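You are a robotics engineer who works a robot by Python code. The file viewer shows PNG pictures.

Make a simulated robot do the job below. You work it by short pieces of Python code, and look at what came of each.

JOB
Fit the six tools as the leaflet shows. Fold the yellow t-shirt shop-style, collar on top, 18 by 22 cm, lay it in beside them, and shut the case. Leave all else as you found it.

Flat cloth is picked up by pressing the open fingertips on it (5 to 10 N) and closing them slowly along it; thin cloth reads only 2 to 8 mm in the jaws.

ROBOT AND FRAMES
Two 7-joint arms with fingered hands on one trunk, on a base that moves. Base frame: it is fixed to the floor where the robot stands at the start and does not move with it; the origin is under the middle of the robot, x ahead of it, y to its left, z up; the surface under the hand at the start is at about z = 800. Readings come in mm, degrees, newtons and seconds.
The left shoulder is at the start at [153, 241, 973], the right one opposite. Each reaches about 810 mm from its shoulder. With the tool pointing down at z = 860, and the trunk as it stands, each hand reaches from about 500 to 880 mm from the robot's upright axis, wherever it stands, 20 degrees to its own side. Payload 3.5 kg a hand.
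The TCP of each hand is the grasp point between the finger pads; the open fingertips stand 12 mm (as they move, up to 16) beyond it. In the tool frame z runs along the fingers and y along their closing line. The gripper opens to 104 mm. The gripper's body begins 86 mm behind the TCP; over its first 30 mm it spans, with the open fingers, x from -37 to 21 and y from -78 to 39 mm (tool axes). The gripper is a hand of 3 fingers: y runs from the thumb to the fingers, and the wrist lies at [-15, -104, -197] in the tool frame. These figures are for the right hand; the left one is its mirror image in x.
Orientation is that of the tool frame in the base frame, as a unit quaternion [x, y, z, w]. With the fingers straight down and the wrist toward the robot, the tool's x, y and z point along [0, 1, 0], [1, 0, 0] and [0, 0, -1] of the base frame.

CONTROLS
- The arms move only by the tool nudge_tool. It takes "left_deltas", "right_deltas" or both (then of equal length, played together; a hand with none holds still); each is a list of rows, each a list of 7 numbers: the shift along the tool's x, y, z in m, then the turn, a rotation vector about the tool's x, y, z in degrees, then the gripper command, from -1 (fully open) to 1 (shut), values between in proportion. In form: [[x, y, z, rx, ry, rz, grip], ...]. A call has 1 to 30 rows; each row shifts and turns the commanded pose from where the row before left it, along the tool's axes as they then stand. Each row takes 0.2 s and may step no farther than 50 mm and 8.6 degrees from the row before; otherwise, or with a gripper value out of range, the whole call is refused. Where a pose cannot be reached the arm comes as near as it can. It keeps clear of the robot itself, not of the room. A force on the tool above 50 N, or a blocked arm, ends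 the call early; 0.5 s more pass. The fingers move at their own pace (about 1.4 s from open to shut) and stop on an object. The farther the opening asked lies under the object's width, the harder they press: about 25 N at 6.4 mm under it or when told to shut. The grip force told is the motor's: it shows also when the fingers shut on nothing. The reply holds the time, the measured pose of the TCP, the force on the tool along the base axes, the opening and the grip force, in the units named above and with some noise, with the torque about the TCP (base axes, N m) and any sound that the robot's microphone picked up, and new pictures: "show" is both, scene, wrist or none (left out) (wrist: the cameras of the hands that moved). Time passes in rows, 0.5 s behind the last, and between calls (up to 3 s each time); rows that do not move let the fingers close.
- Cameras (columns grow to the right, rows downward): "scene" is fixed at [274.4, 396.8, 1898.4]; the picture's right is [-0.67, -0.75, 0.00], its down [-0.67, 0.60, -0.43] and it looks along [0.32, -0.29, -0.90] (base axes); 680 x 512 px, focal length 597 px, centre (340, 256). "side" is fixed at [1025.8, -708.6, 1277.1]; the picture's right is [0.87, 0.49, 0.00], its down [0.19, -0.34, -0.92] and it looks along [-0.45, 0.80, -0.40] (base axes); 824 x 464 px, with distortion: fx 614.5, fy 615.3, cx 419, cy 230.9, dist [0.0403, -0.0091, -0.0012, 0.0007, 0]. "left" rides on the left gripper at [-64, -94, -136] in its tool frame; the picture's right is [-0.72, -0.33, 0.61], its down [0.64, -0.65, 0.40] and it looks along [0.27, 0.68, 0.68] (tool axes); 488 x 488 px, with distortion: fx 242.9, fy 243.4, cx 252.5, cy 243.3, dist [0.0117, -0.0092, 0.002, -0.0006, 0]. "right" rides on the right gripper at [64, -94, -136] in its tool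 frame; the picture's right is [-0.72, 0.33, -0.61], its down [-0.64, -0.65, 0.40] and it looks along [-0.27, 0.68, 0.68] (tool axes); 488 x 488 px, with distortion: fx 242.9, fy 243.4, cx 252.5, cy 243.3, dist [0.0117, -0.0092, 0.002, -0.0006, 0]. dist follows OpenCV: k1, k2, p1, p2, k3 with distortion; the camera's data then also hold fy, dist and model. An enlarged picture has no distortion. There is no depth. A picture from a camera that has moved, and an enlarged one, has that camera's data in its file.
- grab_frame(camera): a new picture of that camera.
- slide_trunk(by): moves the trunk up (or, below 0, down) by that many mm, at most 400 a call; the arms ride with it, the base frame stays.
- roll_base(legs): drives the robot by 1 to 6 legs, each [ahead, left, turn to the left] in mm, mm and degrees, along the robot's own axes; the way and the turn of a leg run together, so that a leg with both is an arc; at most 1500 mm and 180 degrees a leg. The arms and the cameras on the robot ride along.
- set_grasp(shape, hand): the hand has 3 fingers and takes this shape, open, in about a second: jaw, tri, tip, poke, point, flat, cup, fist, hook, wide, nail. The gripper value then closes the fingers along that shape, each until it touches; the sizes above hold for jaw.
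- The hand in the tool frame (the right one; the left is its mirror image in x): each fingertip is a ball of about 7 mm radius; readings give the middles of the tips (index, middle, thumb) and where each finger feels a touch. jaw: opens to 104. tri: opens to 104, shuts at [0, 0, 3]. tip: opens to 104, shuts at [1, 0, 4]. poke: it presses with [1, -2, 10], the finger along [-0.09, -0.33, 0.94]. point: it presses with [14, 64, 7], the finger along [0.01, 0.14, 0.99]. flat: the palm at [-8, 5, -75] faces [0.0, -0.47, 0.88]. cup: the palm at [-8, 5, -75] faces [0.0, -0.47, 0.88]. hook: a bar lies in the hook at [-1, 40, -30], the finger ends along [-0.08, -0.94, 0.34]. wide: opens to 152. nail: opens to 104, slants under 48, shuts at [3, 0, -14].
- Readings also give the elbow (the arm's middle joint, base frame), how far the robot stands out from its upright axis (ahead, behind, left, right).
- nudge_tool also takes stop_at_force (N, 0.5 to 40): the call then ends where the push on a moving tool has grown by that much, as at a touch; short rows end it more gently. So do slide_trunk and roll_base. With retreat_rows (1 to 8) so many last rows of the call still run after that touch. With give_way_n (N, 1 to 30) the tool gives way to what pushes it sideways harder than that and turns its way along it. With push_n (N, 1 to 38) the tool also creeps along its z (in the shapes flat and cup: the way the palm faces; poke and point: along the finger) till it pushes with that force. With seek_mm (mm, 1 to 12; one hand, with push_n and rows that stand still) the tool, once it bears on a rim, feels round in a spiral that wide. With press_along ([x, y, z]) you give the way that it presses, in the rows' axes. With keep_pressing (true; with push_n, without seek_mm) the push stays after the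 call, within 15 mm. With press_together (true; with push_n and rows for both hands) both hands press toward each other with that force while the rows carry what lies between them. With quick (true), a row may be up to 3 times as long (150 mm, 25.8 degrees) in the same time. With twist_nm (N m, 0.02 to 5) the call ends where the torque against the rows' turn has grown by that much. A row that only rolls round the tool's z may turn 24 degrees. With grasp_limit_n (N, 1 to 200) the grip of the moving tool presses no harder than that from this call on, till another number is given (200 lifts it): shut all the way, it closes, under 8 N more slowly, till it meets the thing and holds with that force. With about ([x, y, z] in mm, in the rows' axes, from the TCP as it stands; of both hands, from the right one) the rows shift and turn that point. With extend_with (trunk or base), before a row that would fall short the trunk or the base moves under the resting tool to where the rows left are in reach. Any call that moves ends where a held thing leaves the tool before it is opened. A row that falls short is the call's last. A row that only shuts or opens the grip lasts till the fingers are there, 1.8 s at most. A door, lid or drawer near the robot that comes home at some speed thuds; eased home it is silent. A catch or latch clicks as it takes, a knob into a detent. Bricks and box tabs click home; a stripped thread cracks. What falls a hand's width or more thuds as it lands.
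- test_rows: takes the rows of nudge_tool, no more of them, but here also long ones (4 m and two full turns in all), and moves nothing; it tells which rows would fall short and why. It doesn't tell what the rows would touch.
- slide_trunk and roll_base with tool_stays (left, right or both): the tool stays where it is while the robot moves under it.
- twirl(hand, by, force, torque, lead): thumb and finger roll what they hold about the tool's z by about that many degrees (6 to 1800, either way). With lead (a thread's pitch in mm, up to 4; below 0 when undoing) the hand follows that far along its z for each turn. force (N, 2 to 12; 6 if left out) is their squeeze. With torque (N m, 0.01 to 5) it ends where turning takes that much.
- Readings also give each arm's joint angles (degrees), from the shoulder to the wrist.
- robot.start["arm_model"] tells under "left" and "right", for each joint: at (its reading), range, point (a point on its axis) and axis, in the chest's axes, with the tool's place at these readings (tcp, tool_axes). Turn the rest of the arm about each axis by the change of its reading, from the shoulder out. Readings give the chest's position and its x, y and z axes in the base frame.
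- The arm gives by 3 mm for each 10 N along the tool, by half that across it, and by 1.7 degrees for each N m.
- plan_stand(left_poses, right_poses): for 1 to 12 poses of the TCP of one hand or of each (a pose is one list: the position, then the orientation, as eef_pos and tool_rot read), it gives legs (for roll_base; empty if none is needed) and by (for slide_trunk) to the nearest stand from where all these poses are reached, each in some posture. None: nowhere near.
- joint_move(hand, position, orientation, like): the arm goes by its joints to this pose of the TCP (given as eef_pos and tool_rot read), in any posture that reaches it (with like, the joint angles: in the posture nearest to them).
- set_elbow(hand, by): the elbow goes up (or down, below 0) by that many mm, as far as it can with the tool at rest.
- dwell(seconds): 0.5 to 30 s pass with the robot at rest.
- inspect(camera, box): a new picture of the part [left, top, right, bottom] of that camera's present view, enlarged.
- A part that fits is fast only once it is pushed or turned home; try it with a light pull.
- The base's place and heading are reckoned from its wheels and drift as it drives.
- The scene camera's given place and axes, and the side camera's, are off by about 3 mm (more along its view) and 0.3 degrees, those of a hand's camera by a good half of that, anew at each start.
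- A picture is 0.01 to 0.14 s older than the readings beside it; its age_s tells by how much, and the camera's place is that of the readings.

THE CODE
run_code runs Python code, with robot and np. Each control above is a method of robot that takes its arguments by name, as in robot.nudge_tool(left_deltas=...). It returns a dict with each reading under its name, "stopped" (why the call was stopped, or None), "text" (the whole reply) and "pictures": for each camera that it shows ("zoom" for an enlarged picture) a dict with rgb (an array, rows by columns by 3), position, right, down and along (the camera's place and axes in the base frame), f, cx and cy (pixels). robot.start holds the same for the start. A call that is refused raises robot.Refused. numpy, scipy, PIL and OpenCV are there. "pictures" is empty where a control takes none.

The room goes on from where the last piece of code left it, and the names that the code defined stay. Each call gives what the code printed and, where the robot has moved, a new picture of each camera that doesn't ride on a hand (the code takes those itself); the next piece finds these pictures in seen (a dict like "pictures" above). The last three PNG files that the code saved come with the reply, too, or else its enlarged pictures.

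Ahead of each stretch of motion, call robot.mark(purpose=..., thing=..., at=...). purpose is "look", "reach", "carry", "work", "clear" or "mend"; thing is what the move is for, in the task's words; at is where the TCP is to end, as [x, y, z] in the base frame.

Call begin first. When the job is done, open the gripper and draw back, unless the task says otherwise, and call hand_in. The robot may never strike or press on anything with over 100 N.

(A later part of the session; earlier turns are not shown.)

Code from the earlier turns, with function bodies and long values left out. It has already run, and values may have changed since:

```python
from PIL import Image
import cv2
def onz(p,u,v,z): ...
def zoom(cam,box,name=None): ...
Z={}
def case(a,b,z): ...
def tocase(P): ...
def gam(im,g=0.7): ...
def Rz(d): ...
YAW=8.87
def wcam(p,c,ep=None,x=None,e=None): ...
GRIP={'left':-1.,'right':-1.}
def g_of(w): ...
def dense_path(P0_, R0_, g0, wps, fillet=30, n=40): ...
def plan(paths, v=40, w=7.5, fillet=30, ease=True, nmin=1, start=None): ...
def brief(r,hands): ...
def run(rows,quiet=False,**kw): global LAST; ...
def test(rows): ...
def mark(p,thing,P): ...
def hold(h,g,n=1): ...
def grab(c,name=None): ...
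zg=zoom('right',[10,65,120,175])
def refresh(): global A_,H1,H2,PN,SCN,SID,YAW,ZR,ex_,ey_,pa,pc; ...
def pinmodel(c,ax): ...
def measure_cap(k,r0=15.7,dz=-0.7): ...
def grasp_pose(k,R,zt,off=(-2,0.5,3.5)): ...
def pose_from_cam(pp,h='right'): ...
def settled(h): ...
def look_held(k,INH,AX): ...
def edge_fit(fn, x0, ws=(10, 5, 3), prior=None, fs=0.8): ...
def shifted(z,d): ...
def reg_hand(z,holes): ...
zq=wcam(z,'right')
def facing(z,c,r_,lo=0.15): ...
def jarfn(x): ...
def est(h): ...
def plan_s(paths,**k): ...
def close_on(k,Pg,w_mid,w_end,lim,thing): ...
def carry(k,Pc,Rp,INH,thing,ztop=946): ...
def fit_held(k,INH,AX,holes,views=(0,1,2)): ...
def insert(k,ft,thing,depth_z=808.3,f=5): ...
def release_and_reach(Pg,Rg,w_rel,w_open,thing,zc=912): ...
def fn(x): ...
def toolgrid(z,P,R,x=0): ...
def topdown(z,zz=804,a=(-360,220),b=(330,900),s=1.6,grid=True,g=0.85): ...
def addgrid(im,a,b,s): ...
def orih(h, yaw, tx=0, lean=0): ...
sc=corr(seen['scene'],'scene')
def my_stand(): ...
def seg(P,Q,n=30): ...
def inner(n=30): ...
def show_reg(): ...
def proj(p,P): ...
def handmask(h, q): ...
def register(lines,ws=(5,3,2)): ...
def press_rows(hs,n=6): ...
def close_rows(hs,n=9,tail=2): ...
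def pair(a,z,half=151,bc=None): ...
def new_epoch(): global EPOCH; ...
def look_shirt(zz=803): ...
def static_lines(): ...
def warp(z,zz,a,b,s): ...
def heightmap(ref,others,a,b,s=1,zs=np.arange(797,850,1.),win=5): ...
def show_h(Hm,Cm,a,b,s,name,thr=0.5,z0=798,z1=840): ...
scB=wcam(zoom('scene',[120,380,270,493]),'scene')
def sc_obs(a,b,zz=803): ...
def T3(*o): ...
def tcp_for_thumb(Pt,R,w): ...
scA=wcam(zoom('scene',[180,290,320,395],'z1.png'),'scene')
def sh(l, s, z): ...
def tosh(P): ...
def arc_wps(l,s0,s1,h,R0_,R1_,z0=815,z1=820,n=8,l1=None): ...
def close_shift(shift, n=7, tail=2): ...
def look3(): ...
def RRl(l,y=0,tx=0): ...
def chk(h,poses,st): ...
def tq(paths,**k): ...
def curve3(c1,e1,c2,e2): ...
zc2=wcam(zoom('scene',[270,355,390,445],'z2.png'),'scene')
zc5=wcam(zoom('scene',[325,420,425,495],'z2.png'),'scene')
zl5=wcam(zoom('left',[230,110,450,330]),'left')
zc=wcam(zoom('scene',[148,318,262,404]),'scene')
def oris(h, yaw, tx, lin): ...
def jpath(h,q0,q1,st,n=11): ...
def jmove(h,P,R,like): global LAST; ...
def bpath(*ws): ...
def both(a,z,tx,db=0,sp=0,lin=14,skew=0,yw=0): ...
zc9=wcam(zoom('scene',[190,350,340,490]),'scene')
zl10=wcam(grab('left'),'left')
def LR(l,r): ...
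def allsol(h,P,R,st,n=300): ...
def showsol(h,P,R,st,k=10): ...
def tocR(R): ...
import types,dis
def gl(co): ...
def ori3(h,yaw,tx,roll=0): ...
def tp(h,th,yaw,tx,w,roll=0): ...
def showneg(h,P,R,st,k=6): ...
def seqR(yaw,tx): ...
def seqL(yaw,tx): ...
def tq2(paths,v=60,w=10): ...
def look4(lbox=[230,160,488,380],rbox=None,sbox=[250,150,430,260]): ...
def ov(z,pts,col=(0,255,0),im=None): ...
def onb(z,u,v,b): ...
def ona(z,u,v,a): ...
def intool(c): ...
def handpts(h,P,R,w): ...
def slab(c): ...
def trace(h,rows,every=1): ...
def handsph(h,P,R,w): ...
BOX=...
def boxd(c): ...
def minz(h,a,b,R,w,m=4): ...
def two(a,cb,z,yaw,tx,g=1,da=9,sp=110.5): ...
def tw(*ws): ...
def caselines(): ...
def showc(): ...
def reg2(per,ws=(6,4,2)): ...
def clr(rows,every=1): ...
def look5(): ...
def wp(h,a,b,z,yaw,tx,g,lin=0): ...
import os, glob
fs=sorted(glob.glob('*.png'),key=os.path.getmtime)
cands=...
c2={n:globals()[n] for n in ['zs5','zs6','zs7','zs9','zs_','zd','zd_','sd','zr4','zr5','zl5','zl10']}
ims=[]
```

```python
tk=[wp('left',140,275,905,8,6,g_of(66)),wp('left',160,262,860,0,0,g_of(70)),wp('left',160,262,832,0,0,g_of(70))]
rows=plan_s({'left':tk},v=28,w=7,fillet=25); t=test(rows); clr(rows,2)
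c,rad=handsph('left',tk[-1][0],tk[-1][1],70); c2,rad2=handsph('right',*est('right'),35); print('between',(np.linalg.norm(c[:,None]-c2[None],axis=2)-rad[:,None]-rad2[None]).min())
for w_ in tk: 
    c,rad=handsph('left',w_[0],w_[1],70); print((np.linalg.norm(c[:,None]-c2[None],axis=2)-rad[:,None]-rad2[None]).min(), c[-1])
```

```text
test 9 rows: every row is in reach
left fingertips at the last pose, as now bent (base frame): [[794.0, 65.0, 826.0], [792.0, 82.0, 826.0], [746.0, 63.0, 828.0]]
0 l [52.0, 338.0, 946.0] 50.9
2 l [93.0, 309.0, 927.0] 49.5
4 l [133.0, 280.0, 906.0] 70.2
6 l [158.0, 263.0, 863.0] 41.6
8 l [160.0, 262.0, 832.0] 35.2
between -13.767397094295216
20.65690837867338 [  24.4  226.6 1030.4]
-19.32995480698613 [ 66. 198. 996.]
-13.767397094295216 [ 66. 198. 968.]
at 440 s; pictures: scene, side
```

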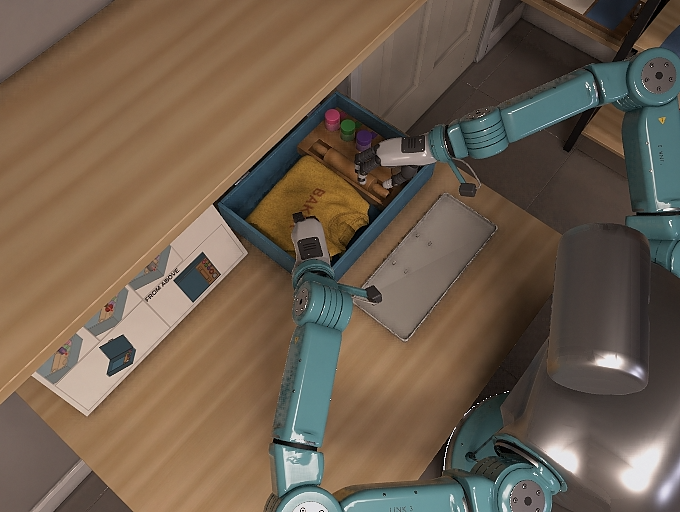

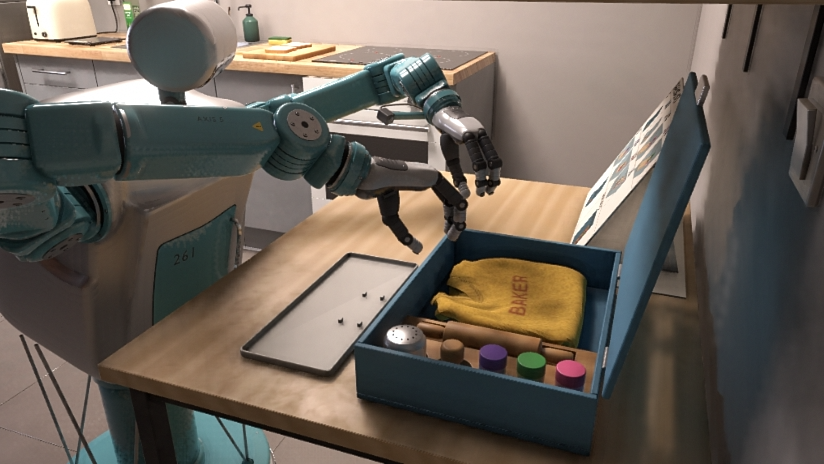

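```python
tkR=[wp('right',85,185,935,24,14,g_of(55)),wp('right',155,250,885,3,2,g_of(70)),wp('right',160,256,832,0,0,g_of(70))]
tkL=[wp('left',-20,420,975,40,22,g_of(60)),wp('left',-95,500,985,44,22,-1),wp('left',-110,515,985,45,22,-1)]
rows=plan_s({'right':tkR,'left':tkL},v=28,w=7,fillet=25); t=test(rows); clr(rows,1)
if 'every row' in t['text']:
    mark('reach','yellow t-shirt',tkR[-1][0])
    r=run(rows); look5()
```

```text
test 11 rows: every row is in reach
left fingertips at the last pose, as now bent (base frame): [[480.0, 256.0, 991.0], [490.0, 270.0, 991.0], [447.0, 288.0, 974.0]]
right fingertips at the last pose, as now bent (base frame): [[795.0, 72.0, 826.0], [796.0, 55.0, 826.0], [748.0, 57.0, 827.0]]
0 r [45.0, 167.0, 945.0] 51.2 l [31.0, 357.0, 954.0] 58.3 between 124
1 r [58.0, 173.0, 942.0] 51.6 l [15.0, 377.0, 961.0] 68.6 between 144
2 r [70.0, 179.0, 938.0] 53.3 l [-2.0, 397.0, 968.0] 87.1 between 165
3 r [82.0, 185.0, 934.0] 55.3 l [-18.0, 418.0, 974.0] 103.4 between 175
4 r [100.0, 199.0, 924.0] 60.5 l [-36.0, 437.0, 977.0] 113.6 between 157
5 r [117.0, 215.0, 912.0] 67.7 l [-54.0, 457.0, 980.0] 125.9 between 145
6 r [134.0, 231.0, 900.0] 78.2 l [-73.0, 476.0, 982.0] 140.4 between 143
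7 r [149.0, 245.0, 886.0] 59.4 l [-91.0, 496.0, 984.0] 156.6 between 153
8 r [157.0, 252.0, 862.0] 42.6 l [-101.0, 506.0, 985.0] 166.4 between 167
9 r [159.0, 255.0, 841.0] 36.1 l [-107.0, 512.0, 985.0] 172.1 between 177
10 r [160.0, 256.0, 832.0] 35.2 l [-110.0, 515.0, 985.0] 174.7 between 183
rows 11
right W [787.1  51.2 831.3] case [160.5 256.1 831.3] yaw 0.1 z [-0.004  0.005 -1.   ] F [0.6, 0.4, 1.8] T [-0.01, 0.01, 0.03] w 71.0 gf 0.1 
   tips [[6.0, 40.6, 4.1], [-11.2, 42.2, 3.6], [-0.8, -42.9, 2.8]] q [124.1, -7.2, -105.4, 40.9, 81.8, -64.1, 53.7] elb [-150.9   54.7 1025.8]
left W [479.6 265.1 985. ] case [-110.6  514.7  985. ] yaw -44.8 z [ 0.256 -0.266 -0.929] F [-1.2, -0.2, -0.3] T [0.02, 0.01, 0.02] w 98.9 gf 0.1 
   tips [[-6.3, 58.1, 2.7], [11.3, 59.0, 3.7], [-0.4, -58.8, 1.8]] q [137.6, 89.7, -81.1, 122.7, 117.7, -60.2, -7.0] elb [-424.9  770.1  986.9]
  t 442.5 stopped: None ["left joints allow a turn about the tool's z of: [170.0, -160.0]", "right joints allow a turn about the tool's z of: [20.0, -50.0]"]
at 443 s; pictures: scene, side, zs.png, zc.png, z0.png
```

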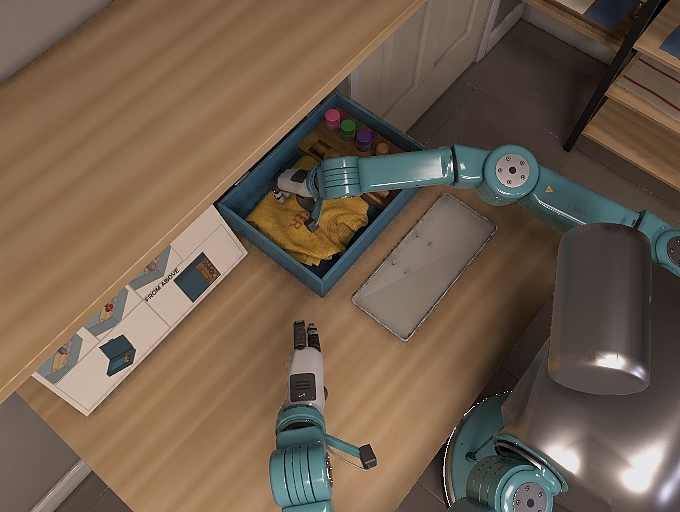

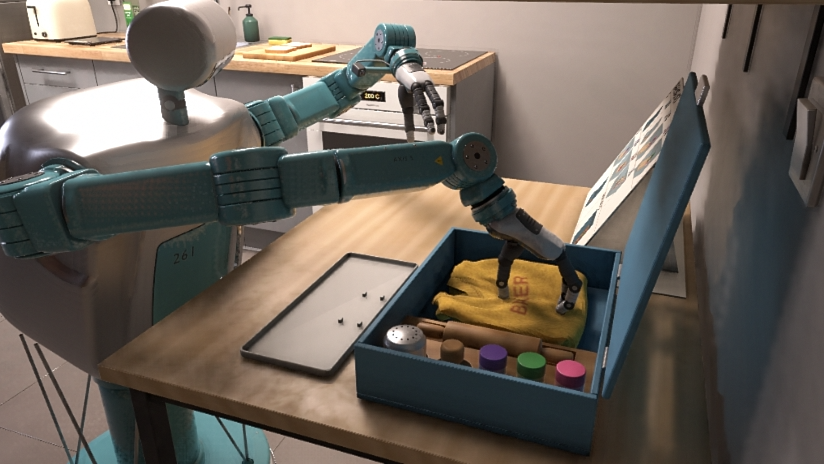

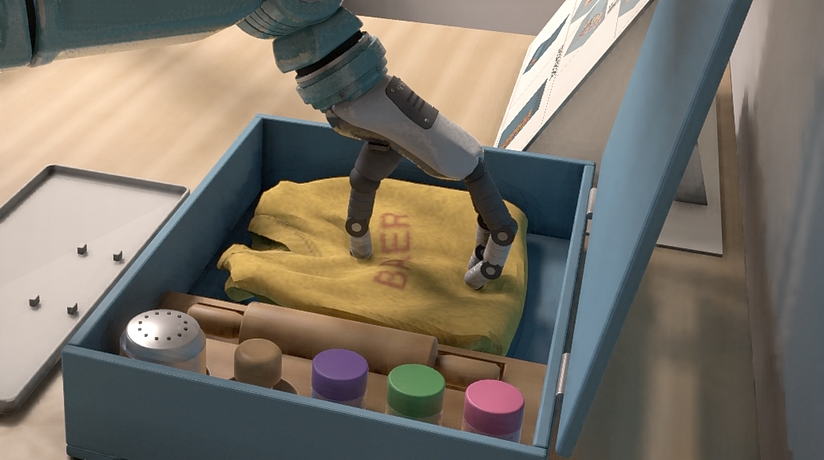

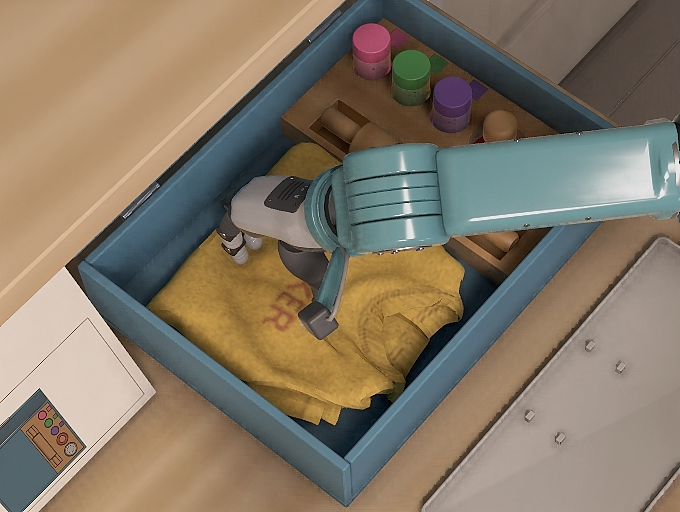

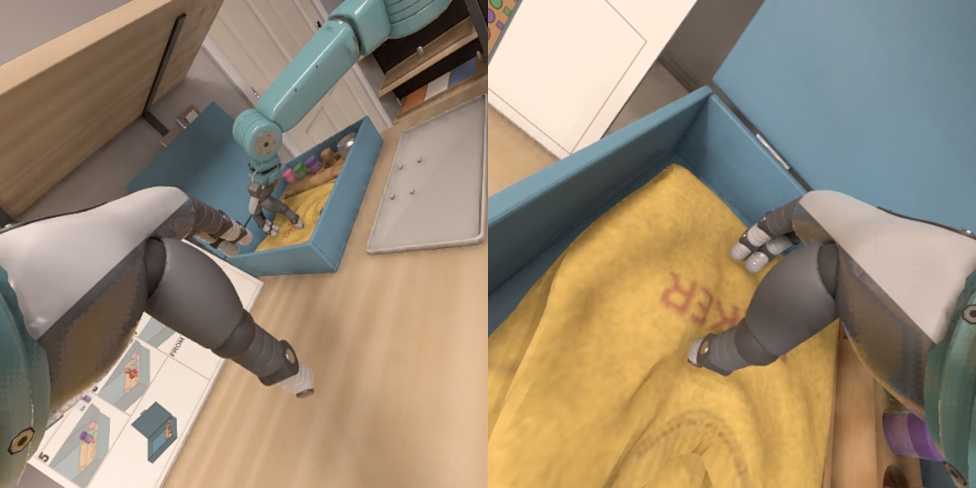

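```python
Rs=Z['r']
zr=wcam(zoom('right',[0,130,260,390]),'right')
Image.fromarray(gam(zr['rgb'],0.7)).save('a1.png')
Image.fromarray(topdown(Rs,826,a=(-10,270),b=(120,380),s=3)).save('a2.png')
print(tocase(Rs['position']))
```

```text
[ 65.5 320.5 968.4]
at 443 s; pictures: a1.png, a2.png
```

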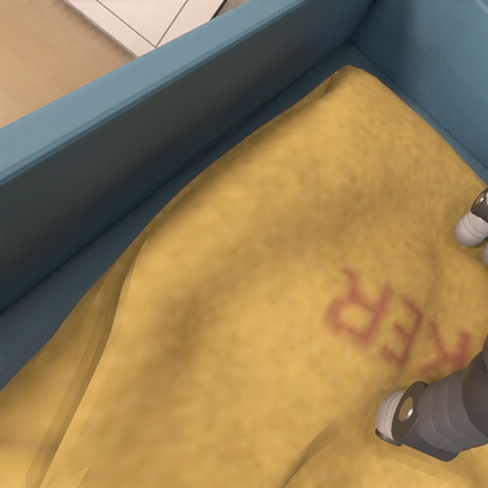

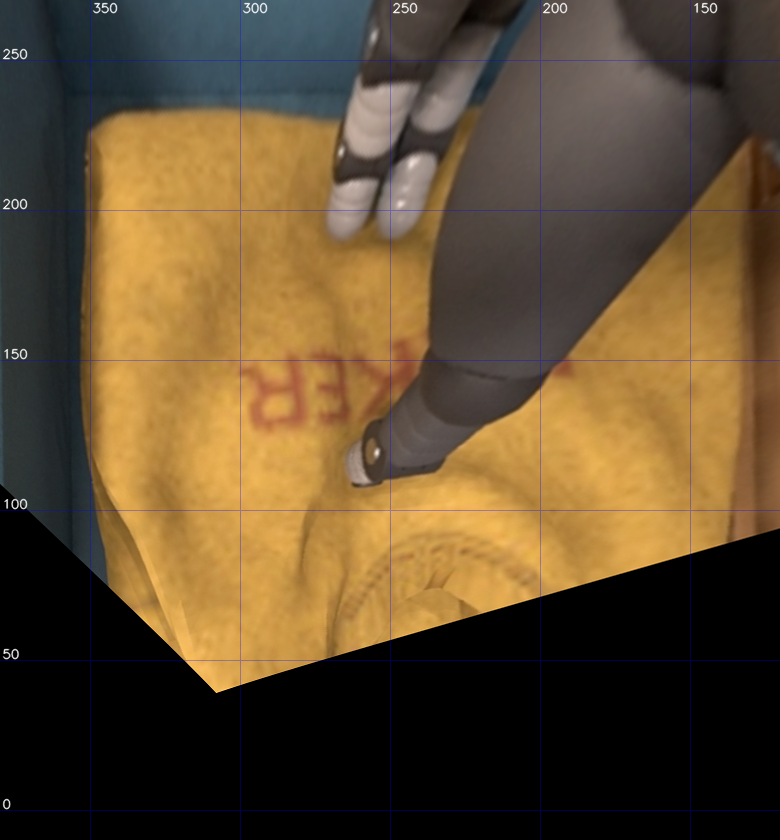

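```python
g=GRIP['right']
rows={'right_deltas':[[0,0,0,0,0,0,g]]*3+[[0.004,0,0,0,0,0,g]]*6}
mark('work','yellow t-shirt',case(160,280,826))
r=run(rows,push_n=4); look5()
Image.fromarray(topdown(Z['r'],826,a=(-10,270),b=(120,380),s=3)).save('zc.png')
```

```text
rows 9
right W [782.8  74.9 826.3] case [159.8 280.2 826.3] yaw 0.1 z [-0.005  0.003 -1.   ] F [-1.4, -2.0, 3.5] T [-0.05, 0.08, 0.01] w 67.0 gf 3.6 
   tips [[6.4, 39.7, 4.7], [-10.8, 41.7, 4.6], [-1.3, -42.6, 3.3]] q [121.9, -13.9, -104.2, 31.1, 81.9, -64.3, 50.4] elb [-161.9   93.  1016.1]
  t 445.1 stopped: None ["right joints allow a turn about the tool's z of: [10.0, -40.0]"]
at 446 s; pictures: scene, side, zs.png, z0.png, zc.png
```

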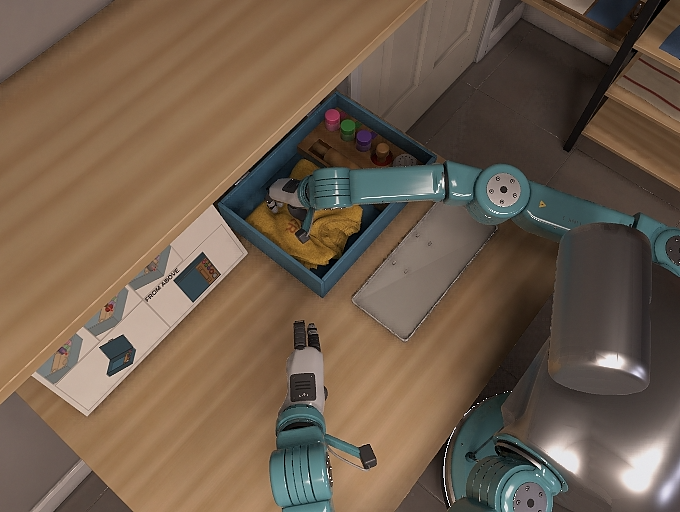

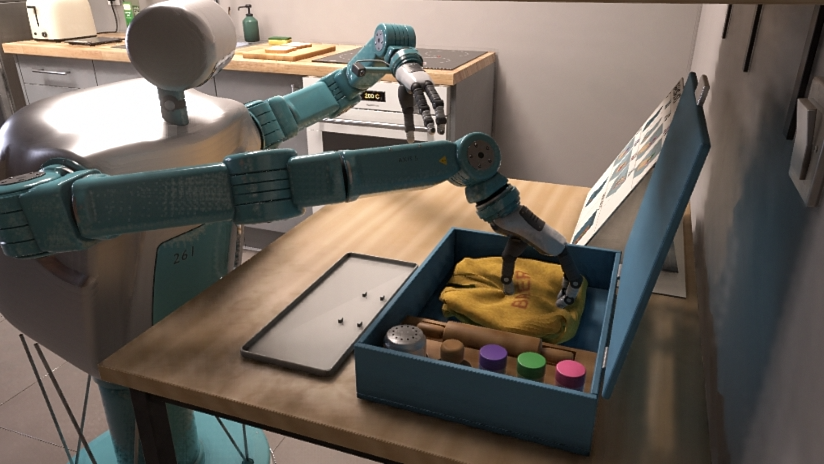

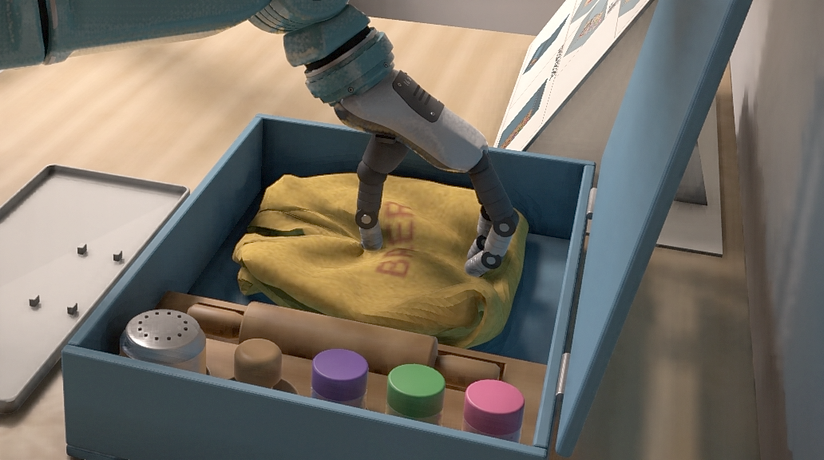

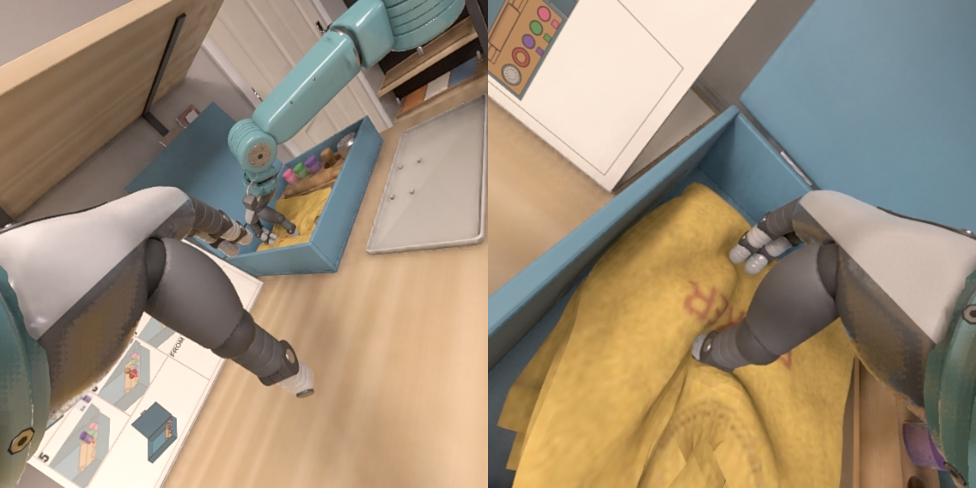

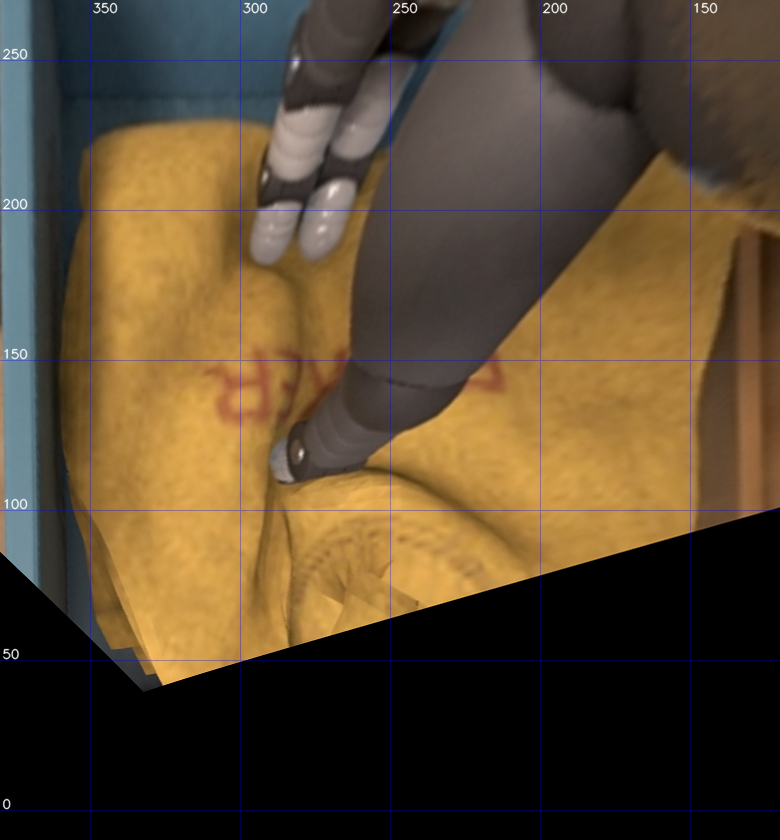

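```python
up1=[wp('right',160,280,850,0,0,GRIP['right']),wp('right',150,262,925,8,10,GRIP['right'])]
rows=plan_s({'right':up1},v=18,w=5,fillet=10); t=test(rows)
mark('clear','yellow t-shirt',up1[-1][0])
r=run(rows); look5()
Image.fromarray(np.hstack([topdown(Z['r'],828,a=(-10,270),b=(120,380),s=2.2),topdown(Z['sc'],828,a=(-10,270),b=(120,380),s=2.2)])).save('zc.png')
```

```text
test 7 rows: every row is in reach
right fingertips at the last pose, as now bent (base frame): [[795.0, 84.0, 927.0], [801.0, 68.0, 927.0], [725.0, 54.0, 914.0]]
rows 7
right W [775.   55.8 926.2] case [149.1 262.6 926.2] yaw 8.2 z [ 0.179  0.02  -0.984] F [0.1, -1.1, -0.5] T [0.0, -0.04, -0.01] w 70.8 gf 0.0 
   tips [[5.8, 41.2, 3.6], [-11.1, 42.6, 3.9], [-0.1, -42.8, 3.1]] q [130.3, 1.4, -94.8, 58.4, 70.0, -66.2, 55.5] elb [-156.7   10.6 1064. ]
  t 447.4 stopped: None ["right joints allow a turn about the tool's z of: [40.0, -60.0]"]
at 447 s; pictures: scene, side, zs.png, z0.png, zc.png
```

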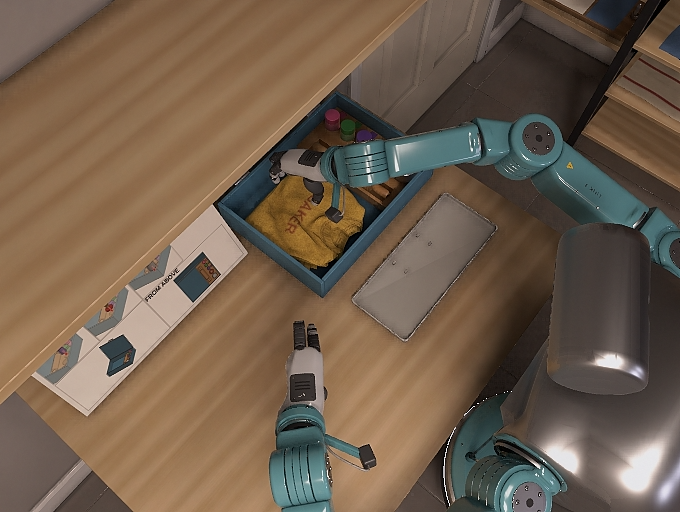

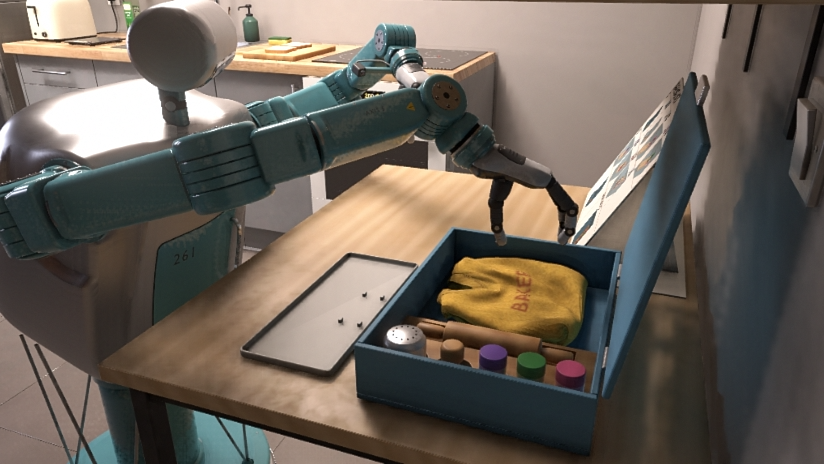

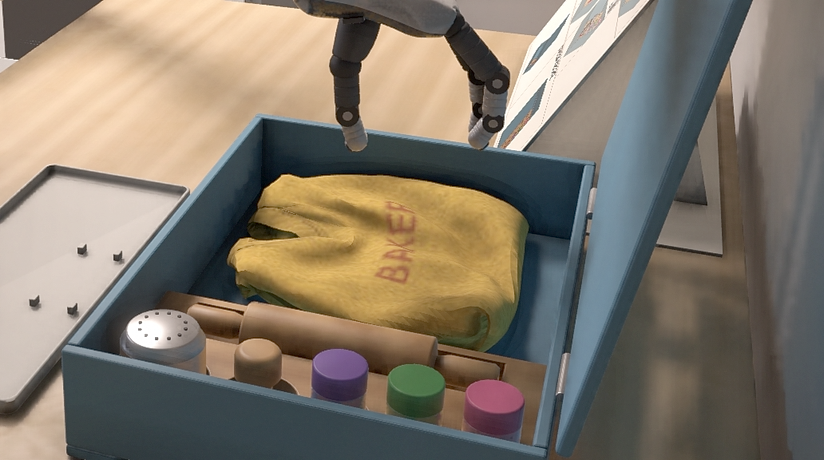

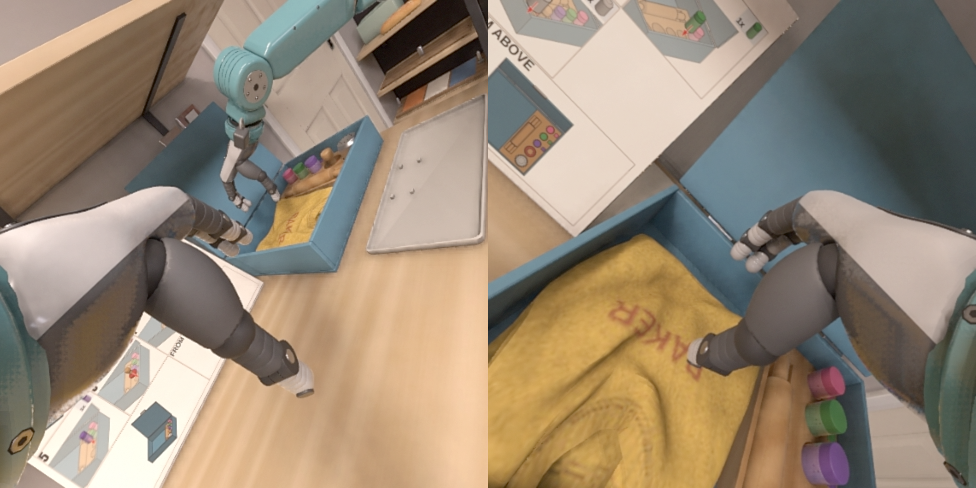

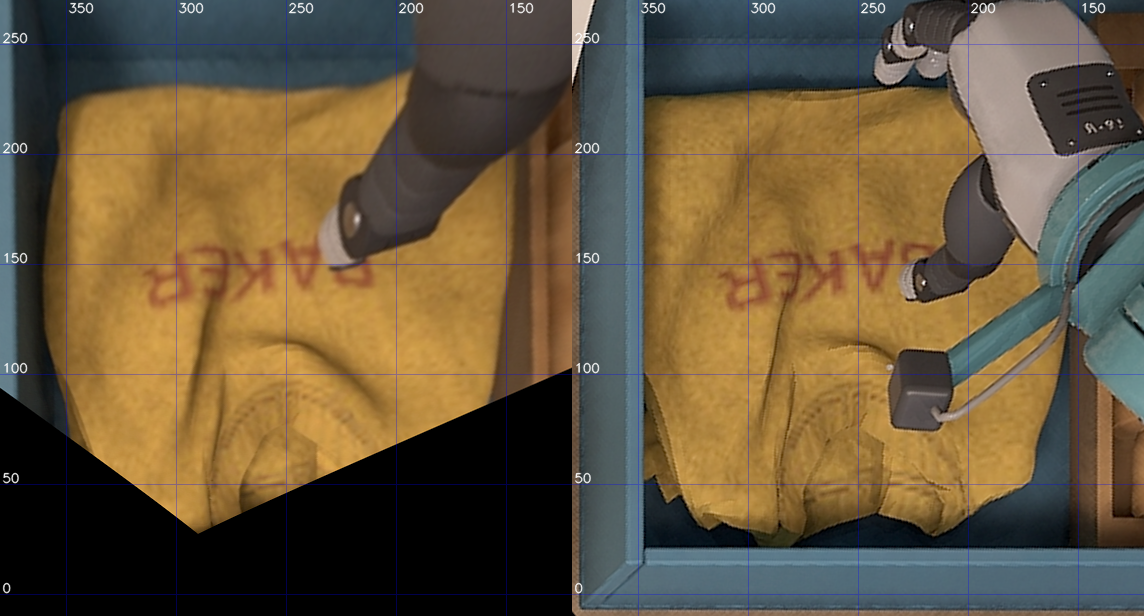

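```python
zr=wcam(zoom('right',[130,280,338,488]),'right'); zs=wcam(zoom('side',[420,240,600,360]),'side'); zl=wcam(zoom('left',[245,165,345,265]),'left')
Image.fromarray(np.hstack([gam(zr['rgb'],0.65),gam(zl['rgb'],0.65)])).save('a1.png'); Image.fromarray(gam(zs['rgb'],0.6)).save('a2.png')
print(tocase(zr['position']),tocase(zl['position']))
```

```text
[  24.7  311.1 1043.9] [-253.6  566.5 1077. ]
at 447 s; pictures: a1.png, a2.png
```

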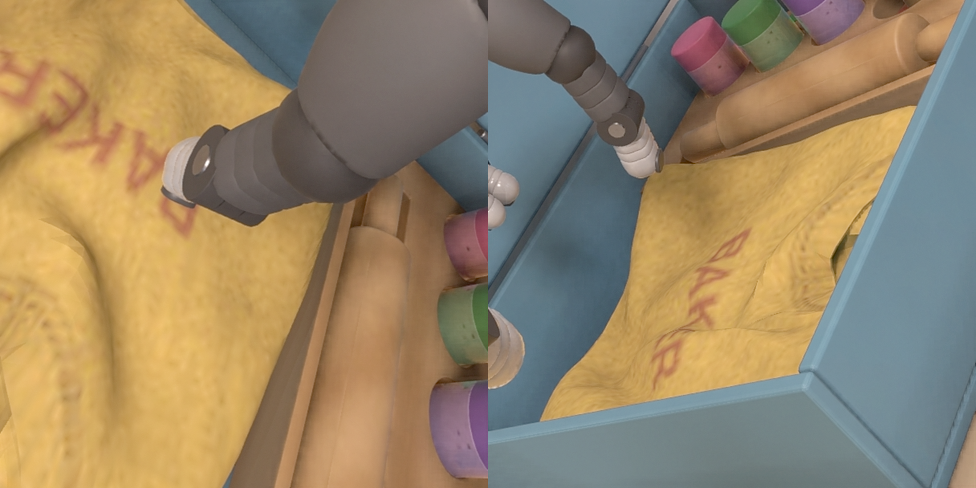

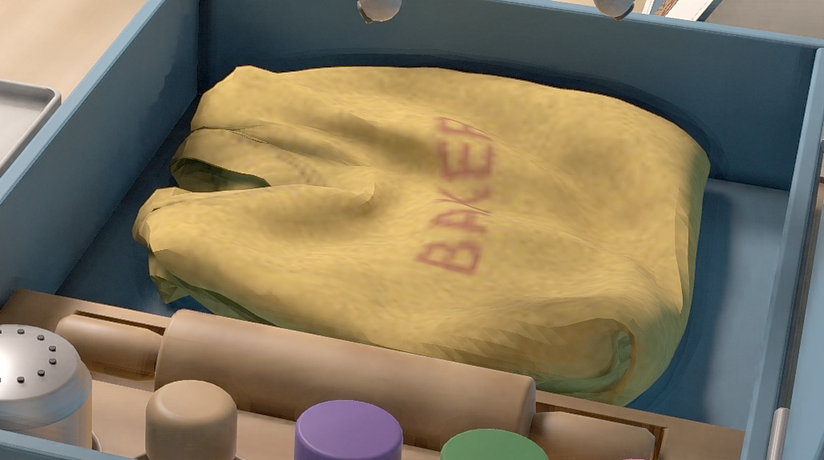

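```python
def sil(z,uvs):
    # silhouette samples as rays in case coordinates
    o=tocase(z['position']); out=[]
    for u,v in uvs:
        d=Rz(-YAW)@(np.array(z['along'])+np.array(z['right'])*(u-z['cx'])/z['f']+np.array(z['down'])*(v-z['cy'])/z['f']); out.append(d/np.linalg.norm(d))
    return o,np.array(out)
for zz in(825,835,845):
    print(zz,'right cam',[tocase(onz(zr,*uv,zz))[:2].round().tolist() for uv in[(331,207),(322,250),(298,310),(268,380),(240,445)]])
    print(zz,'left cam',[tocase(onz(zl,*uv,zz))[:2].round().tolist() for uv in[(175,164),(230,163),(290,147),(340,128),(410,107)]])
print('rack edge',[tocase(onz(zr,*uv,833)).round().tolist() for uv in[(341,205),(300,370),(270,487)]])
print('fold corner top',T3((zl,168,166),(zs,640,290)))
for uv in[(600,320),(540,322),(450,345),(635,350),(610,395),(680,320)]: print(uv,onb(zs,*uv,158),onb(zs,*uv,168))
```

```text
825 right cam [[202.0, 144.0], [181.0, 142.0], [151.0, 146.0], [122.0, 151.0], [99.0, 154.0]]
825 left cam [[271.0, 109.0], [211.0, 132.0], [162.0, 140.0], [128.0, 140.0], [83.0, 145.0]]
835 right cam [[194.0, 151.0], [173.0, 150.0], [145.0, 153.0], [117.0, 158.0], [96.0, 162.0]]
835 left cam [[251.0, 127.0], [192.0, 150.0], [145.0, 157.0], [113.0, 157.0], [70.0, 162.0]]
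845 right cam [[186.0, 159.0], [166.0, 157.0], [139.0, 161.0], [113.0, 165.0], [92.0, 169.0]]
845 left cam [[230.0, 146.0], [174.0, 167.0], [129.0, 174.0], [97.0, 174.0], [56.0, 179.0]]
rack edge [[201.0, 144.0, 833.0], [128.0, 143.0, 833.0], [93.0, 143.0, 833.0]]
fold corner top (array([216.6, 166.9, 859.4]), [5.4, 5.4])
(600, 320) [209.3 158.  855.4] [208.3 168.  849.3]
(540, 322) [189.9 158.  850.3] [188.7 168.  844.2]
(450, 345) [160.5 158.  834.8] [158.8 168.  828.4]
(635, 350) [221.6 158.  846.5] [220.8 168.  840.2]
(610, 395) [215.1 158.  827.3] [214.2 168.  820.8]
(680, 320) [234.7 158.  860.9] [234.1 168.  854.9]
at 447 s; pictures: none, as the robot has not moved
```

```python
BOX2=list(BOX)
def lidd(c):
    # distance to the open lid's inner face (positive in front of it)
    n=np.array([-np.cos(np.radians(11)),0,np.sin(np.radians(11))]); return np.where(c[:,2]>870,(c-[268,0,876])@n,99)
for h,a,b in[('right',204,195),('left',200,318)]:
    for tx,lin in[(6,10),(10,10),(3,10)]:
        P,R,_=wp(h,a,b,824,20,tx,0,lin); c,rad=handsph(h,P,R,56)
        print(h,tx,lin,'box %.1f lid %.1f'%((boxd(c)-rad).min(),(lidd(c)-rad).min()),'tips',c[[0,5,10]].round().tolist())
W_=g_of(56)
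gR=[wp('right',165,215,925,16,8,W_,6),wp('right',200,196,880,20,6,W_,10),wp('right',203,195,832,20,6,W_,10)]
gL=[wp('left',90,375,965,30,14,W_,6),wp('left',196,320,900,20,6,W_,10),wp('left',199,318,832,20,6,W_,10)]
rows=plan_s({'right':gR,'left':gL},v=34,w=7,fillet=30); t=test(rows); clr(rows,1)
```

```text
right 6 10 box -5.1 lid 12.3 tips [[168.0, 183.0, 816.0], [232.0, 213.0, 825.0], [239.0, 194.0, 821.0]]
right 10 10 box -2.7 lid 16.8 tips [[168.0, 184.0, 814.0], [232.0, 212.0, 827.0], [239.0, 194.0, 823.0]]
right 3 10 box -6.8 lid 9.0 tips [[167.0, 183.0, 818.0], [232.0, 213.0, 823.0], [238.0, 194.0, 820.0]]
left 6 10 box -1.1 lid 16.2 tips [[164.0, 330.0, 816.0], [228.0, 300.0, 825.0], [235.0, 319.0, 821.0]]
left 10 10 box 1.3 lid 20.7 tips [[164.0, 329.0, 814.0], [228.0, 301.0, 827.0], [235.0, 319.0, 823.0]]
left 3 10 box -2.8 lid 12.9 tips [[163.0, 330.0, 818.0], [228.0, 300.0, 823.0], [234.0, 319.0, 820.0]]
test 15 rows: every row is in reach
left fingertips at the last pose, as now bent (base frame): [[857.0, 111.0, 837.0], [862.0, 127.0, 834.0], [744.0, 137.0, 825.0]]
right fingertips at the last pose, as now bent (base frame): [[858.0, 34.0, 831.0], [866.0, 19.0, 828.0], [786.0, -11.0, 823.0]]
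0 r [151.0, 259.0, 926.0] 80.3 l [-96.0, 505.0, 984.0] 162.4 between 153
1 r [153.0, 253.0, 926.0] 78.9 l [-70.0, 486.0, 981.0] 142.4 between 138
2 r [155.0, 247.0, 926.0] 77.5 l [-43.0, 468.0, 978.0] 126.4 between 125
3 r [157.0, 240.0, 926.0] 76.2 l [-17.0, 449.0, 976.0] 115.0 between 114
4 r [159.0, 234.0, 925.0] 74.6 l [10.0, 431.0, 973.0] 105.6 between 108
5 r [161.0, 229.0, 924.0] 72.6 l [36.0, 412.0, 970.0] 96.6 between 106
6 r [164.0, 224.0, 923.0] 69.9 l [63.0, 394.0, 968.0] 83.6 between 107
7 r [167.0, 219.0, 920.0] 66.7 l [89.0, 376.0, 962.0] 71.7 between 110
8 r [174.0, 211.0, 914.0] 56.8 l [115.0, 362.0, 950.0] 56.9 between 110
9 r [182.0, 206.0, 904.0] 44.4 l [140.0, 349.0, 934.0] 42.1 between 97
10 r [190.0, 202.0, 893.0] 32.1 l [166.0, 336.0, 919.0] 29.8 between 86
11 r [196.0, 198.0, 880.0] 19.0 l [188.0, 324.0, 899.0] 23.3 between 74
12 r [201.0, 196.0, 858.0] 7.7 l [197.0, 319.0, 869.0] 12.6 between 71
13 r [202.0, 195.0, 840.0] -3.6 l [198.0, 318.0, 843.0] 0.8 between 70
14 r [203.0, 195.0, 832.0] -4.1 l [199.0, 318.0, 832.0] -0.1 between 70
at 447 s; pictures: scene, side
```

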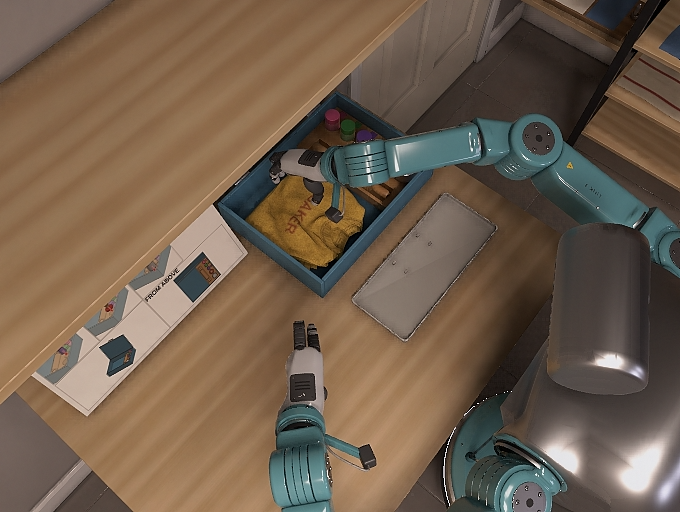

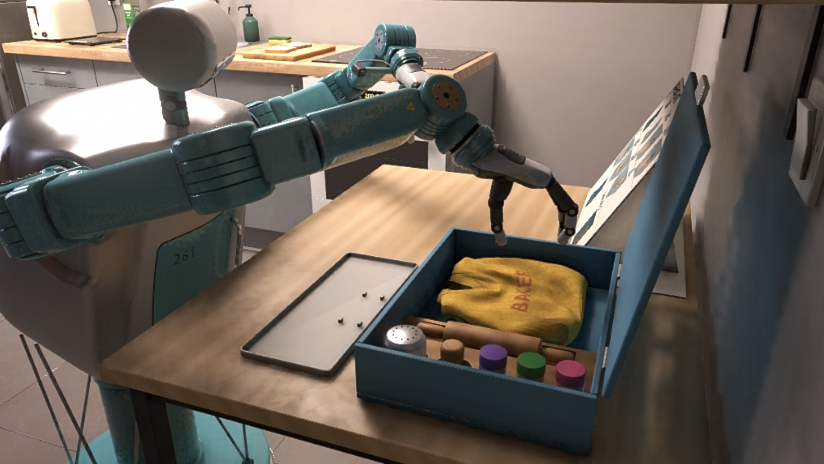

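```python
W_=g_of(64)
gR=[wp('right',160,215,925,16,9,W_,6),wp('right',188,196,880,20,8,W_,10),wp('right',190,195,834,20,8,W_,10)]
gL=[wp('left',85,375,965,30,14,W_,6),wp('left',186,320,905,20,8,W_,10),wp('left',189,317,834,20,8,W_,10)]
rows=plan_s({'right':gR,'left':gL},v=34,w=7,fillet=30); t=test(rows); clr(rows,2)
for h,p in[('right',gR[-1]),('left',gL[-1])]:
    c,rad=handsph(h,p[0]-[0,0,8],p[1],64); print(h,'box %.1f lid %.1f'%((boxd(c)-rad).min(),(lidd(c)-rad).min()),c[[0,5,10]].round().tolist())
if 'every row' in t['text']:
    mark('mend','yellow t-shirt',gR[-1][0])
    r=run(rows); look5()
```

```text
test 15 rows: every row is in reach
left fingertips at the last pose, as now bent (base frame): [[847.0, 109.0, 841.0], [852.0, 125.0, 837.0], [734.0, 135.0, 825.0]]
right fingertips at the last pose, as now bent (base frame): [[845.0, 31.0, 835.0], [853.0, 17.0, 832.0], [773.0, -13.0, 823.0]]
0 r [151.0, 259.0, 926.0] 80.4 l [-97.0, 505.0, 984.0] 162.4 between 153
2 r [153.0, 247.0, 926.0] 78.1 l [-45.0, 468.0, 978.0] 126.4 between 124
4 r [156.0, 234.0, 925.0] 75.6 l [7.0, 431.0, 973.0] 105.9 between 108
6 r [160.0, 224.0, 923.0] 71.3 l [58.0, 394.0, 968.0] 83.7 between 108
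8 r [167.0, 211.0, 913.0] 59.4 l [110.0, 362.0, 950.0] 56.8 between 108
10 r [180.0, 201.0, 892.0] 37.6 l [159.0, 335.0, 921.0] 30.7 between 83
12 r [189.0, 196.0, 858.0] 17.2 l [188.0, 318.0, 871.0] 17.2 between 70
14 r [190.0, 195.0, 834.0] 8.1 l [189.0, 317.0, 834.0] 8.3 between 68
right box 8.1 lid 28.1 [[150.0, 182.0, 816.0], [222.0, 214.0, 828.0], [228.0, 195.0, 825.0]]
left box 6.6 lid 29.1 [[149.0, 330.0, 816.0], [221.0, 298.0, 828.0], [228.0, 317.0, 825.0]]
rows 15
right W [825.5  -2.7 832. ] case [190.1 196.9 832. ] yaw 18.3 z [ 0.072  0.212 -0.975] F [-0.6, -0.5, 2.3] T [-0.01, 0.04, -0.01] w 65.0 gf 0.0 
   tips [[6.2, 38.9, 3.4], [-10.5, 39.2, 4.1], [0.1, -40.3, 3.3]] q [115.4, 14.2, -88.6, 55.1, 80.5, -48.9, 29.7] elb [-144.6  -54.4  987.1]
left W [806.  113.1 835.8] case [188.6 314.5 835.8] yaw -19.0 z [ 0.07  -0.208 -0.976] F [-0.2, 1.0, 1.0] T [0.01, 0.01, 0.01] w 63.7 gf 0.1 
   tips [[-6.3, 38.6, 4.0], [10.4, 39.5, 3.8], [-0.2, -39.3, 2.9]] q [118.5, 20.1, -94.7, 57.6, 89.6, -45.7, 23.3] elb [-156.6  548.8 1000.7]
  t 450.9 stopped: None ["left joints allow a turn about the tool's z of: [30.0, -70.0]", "right joints allow a turn about the tool's z of: [60.0, -30.0]"]
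at 451 s; pictures: scene, side, zs.png, zc.png, z0.png
```

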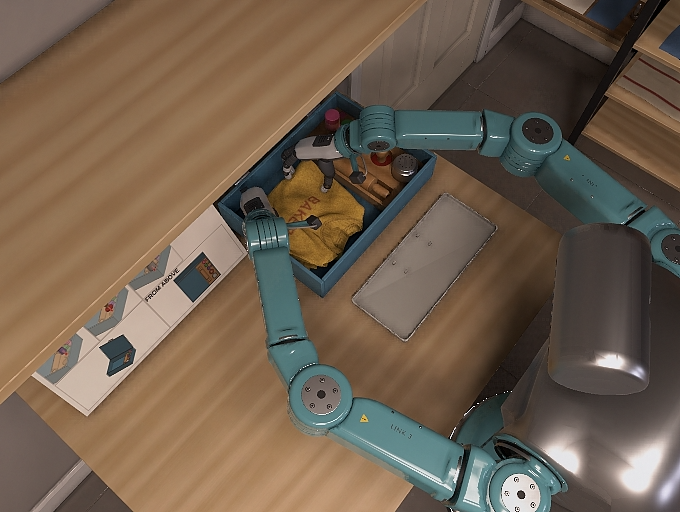

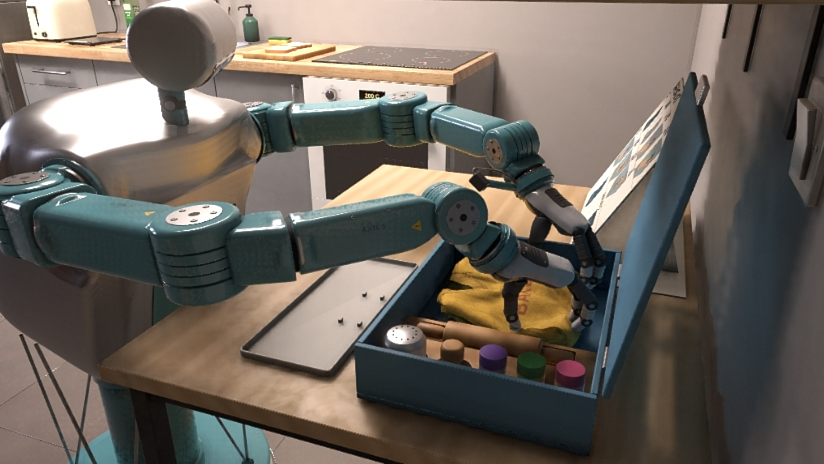

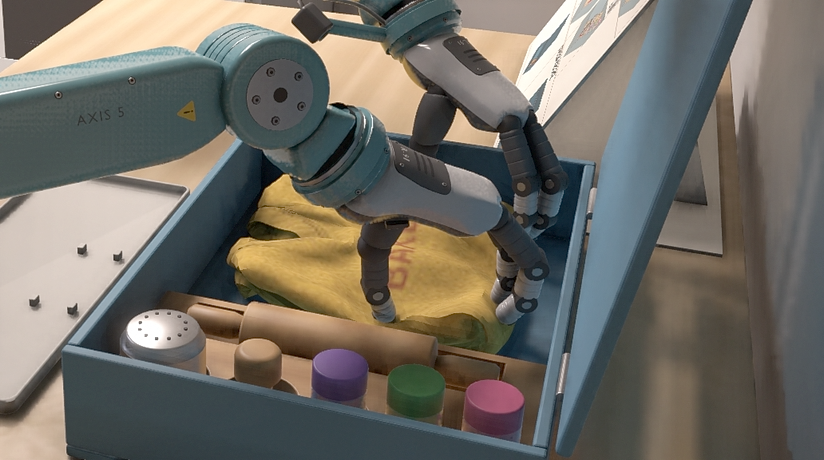

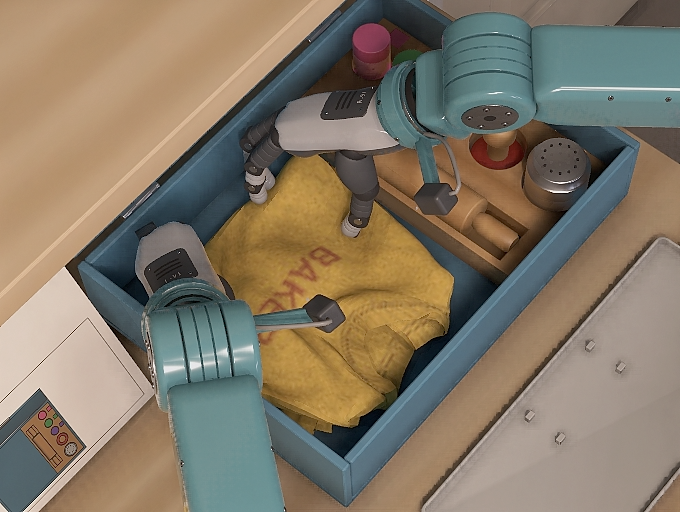

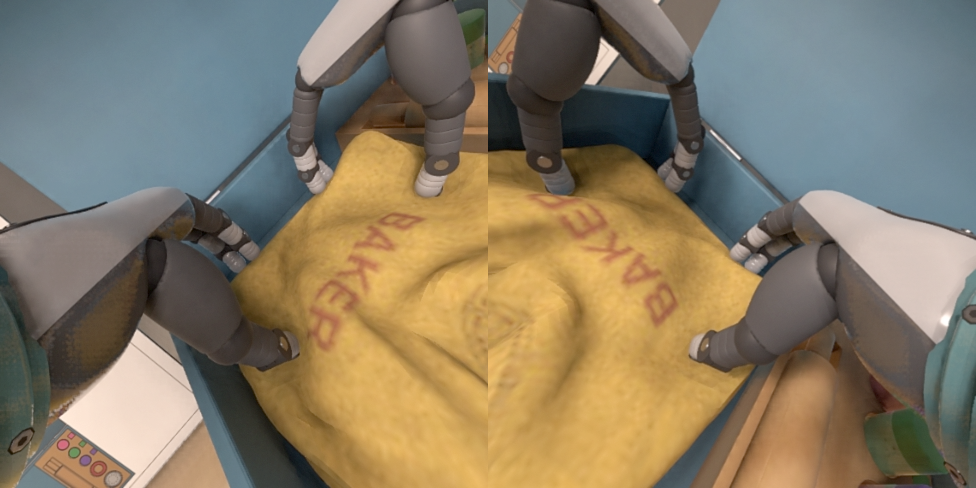

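```python
W_=g_of(72)
gR=[wp('right',184,197,828,20,6,g_of(68),10),wp('right',178,197,823.5,20,0,W_,10)]
gL=[wp('left',183,314,829,20,6,g_of(68),10),wp('left',177,314,823.5,20,0,W_,10)]
rows=plan_s({'right':gR,'left':gL},v=5,w=3,fillet=3,ease=False); t=test(rows); clr(rows,1)
if 'every row' in t['text']:
    r=run(rows); look5()
```

```text
test 4 rows: every row is in reach
left fingertips at the last pose, as now bent (base frame): [[818.0, 109.0, 819.0], [821.0, 125.0, 816.0], [741.0, 129.0, 819.0]]
right fingertips at the last pose, as now bent (base frame): [[830.0, 30.0, 820.0], [838.0, 15.0, 817.0], [764.0, -14.0, 820.0]]
0 r [187.0, 197.0, 830.0] 10.2 l [186.0, 314.0, 833.0] 10.7 between 63
1 r [184.0, 197.0, 828.0] 12.0 l [183.0, 314.0, 829.0] 11.2 between 61
2 r [181.0, 197.0, 826.0] 12.8 l [180.0, 314.0, 826.0] 11.5 between 59
3 r [178.0, 197.0, 824.0] 13.7 l [177.0, 314.0, 824.0] 11.8 between 57
rows 4
right W [813.7  -6.7 826.9] case [177.9 194.9 826.9] yaw 20.3 z [-0.063  0.165 -0.984] F [3.4, 1.8, 6.4] T [-0.03, 0.0, -0.06] w 75.8 gf 2.9 
   tips [[5.7, 43.4, 4.3], [-11.5, 44.4, 3.4], [0.1, -46.3, 3.2]] q [115.5, 9.0, -86.3, 44.7, 87.3, -57.4, 19.9] elb [-141.8  -25.9  992.4]
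left W [795.7 111.4 827.8] case [178.2 314.3 827.8] yaw -19.8 z [-0.055 -0.162 -0.985] F [4.2, -0.7, 6.9] T [0.0, 0.18, -0.05] w 72.9 gf 0.1 
   tips [[-6.3, 43.6, 3.9], [10.3, 44.4, 4.3], [0.3, -44.4, 2.5]] q [118.0, 15.5, -93.1, 49.4, 94.7, -54.3, 16.9] elb [-151.9  527.1 1003.9]
  t 452.4 stopped: None ["left joints allow a turn about the tool's z of: [20.0, -60.0]", "right joints allow a turn about the tool's z of: [50.0, -20.0]"]
at 454 s; pictures: scene, side, zs.png, zc.png, z0.png
```

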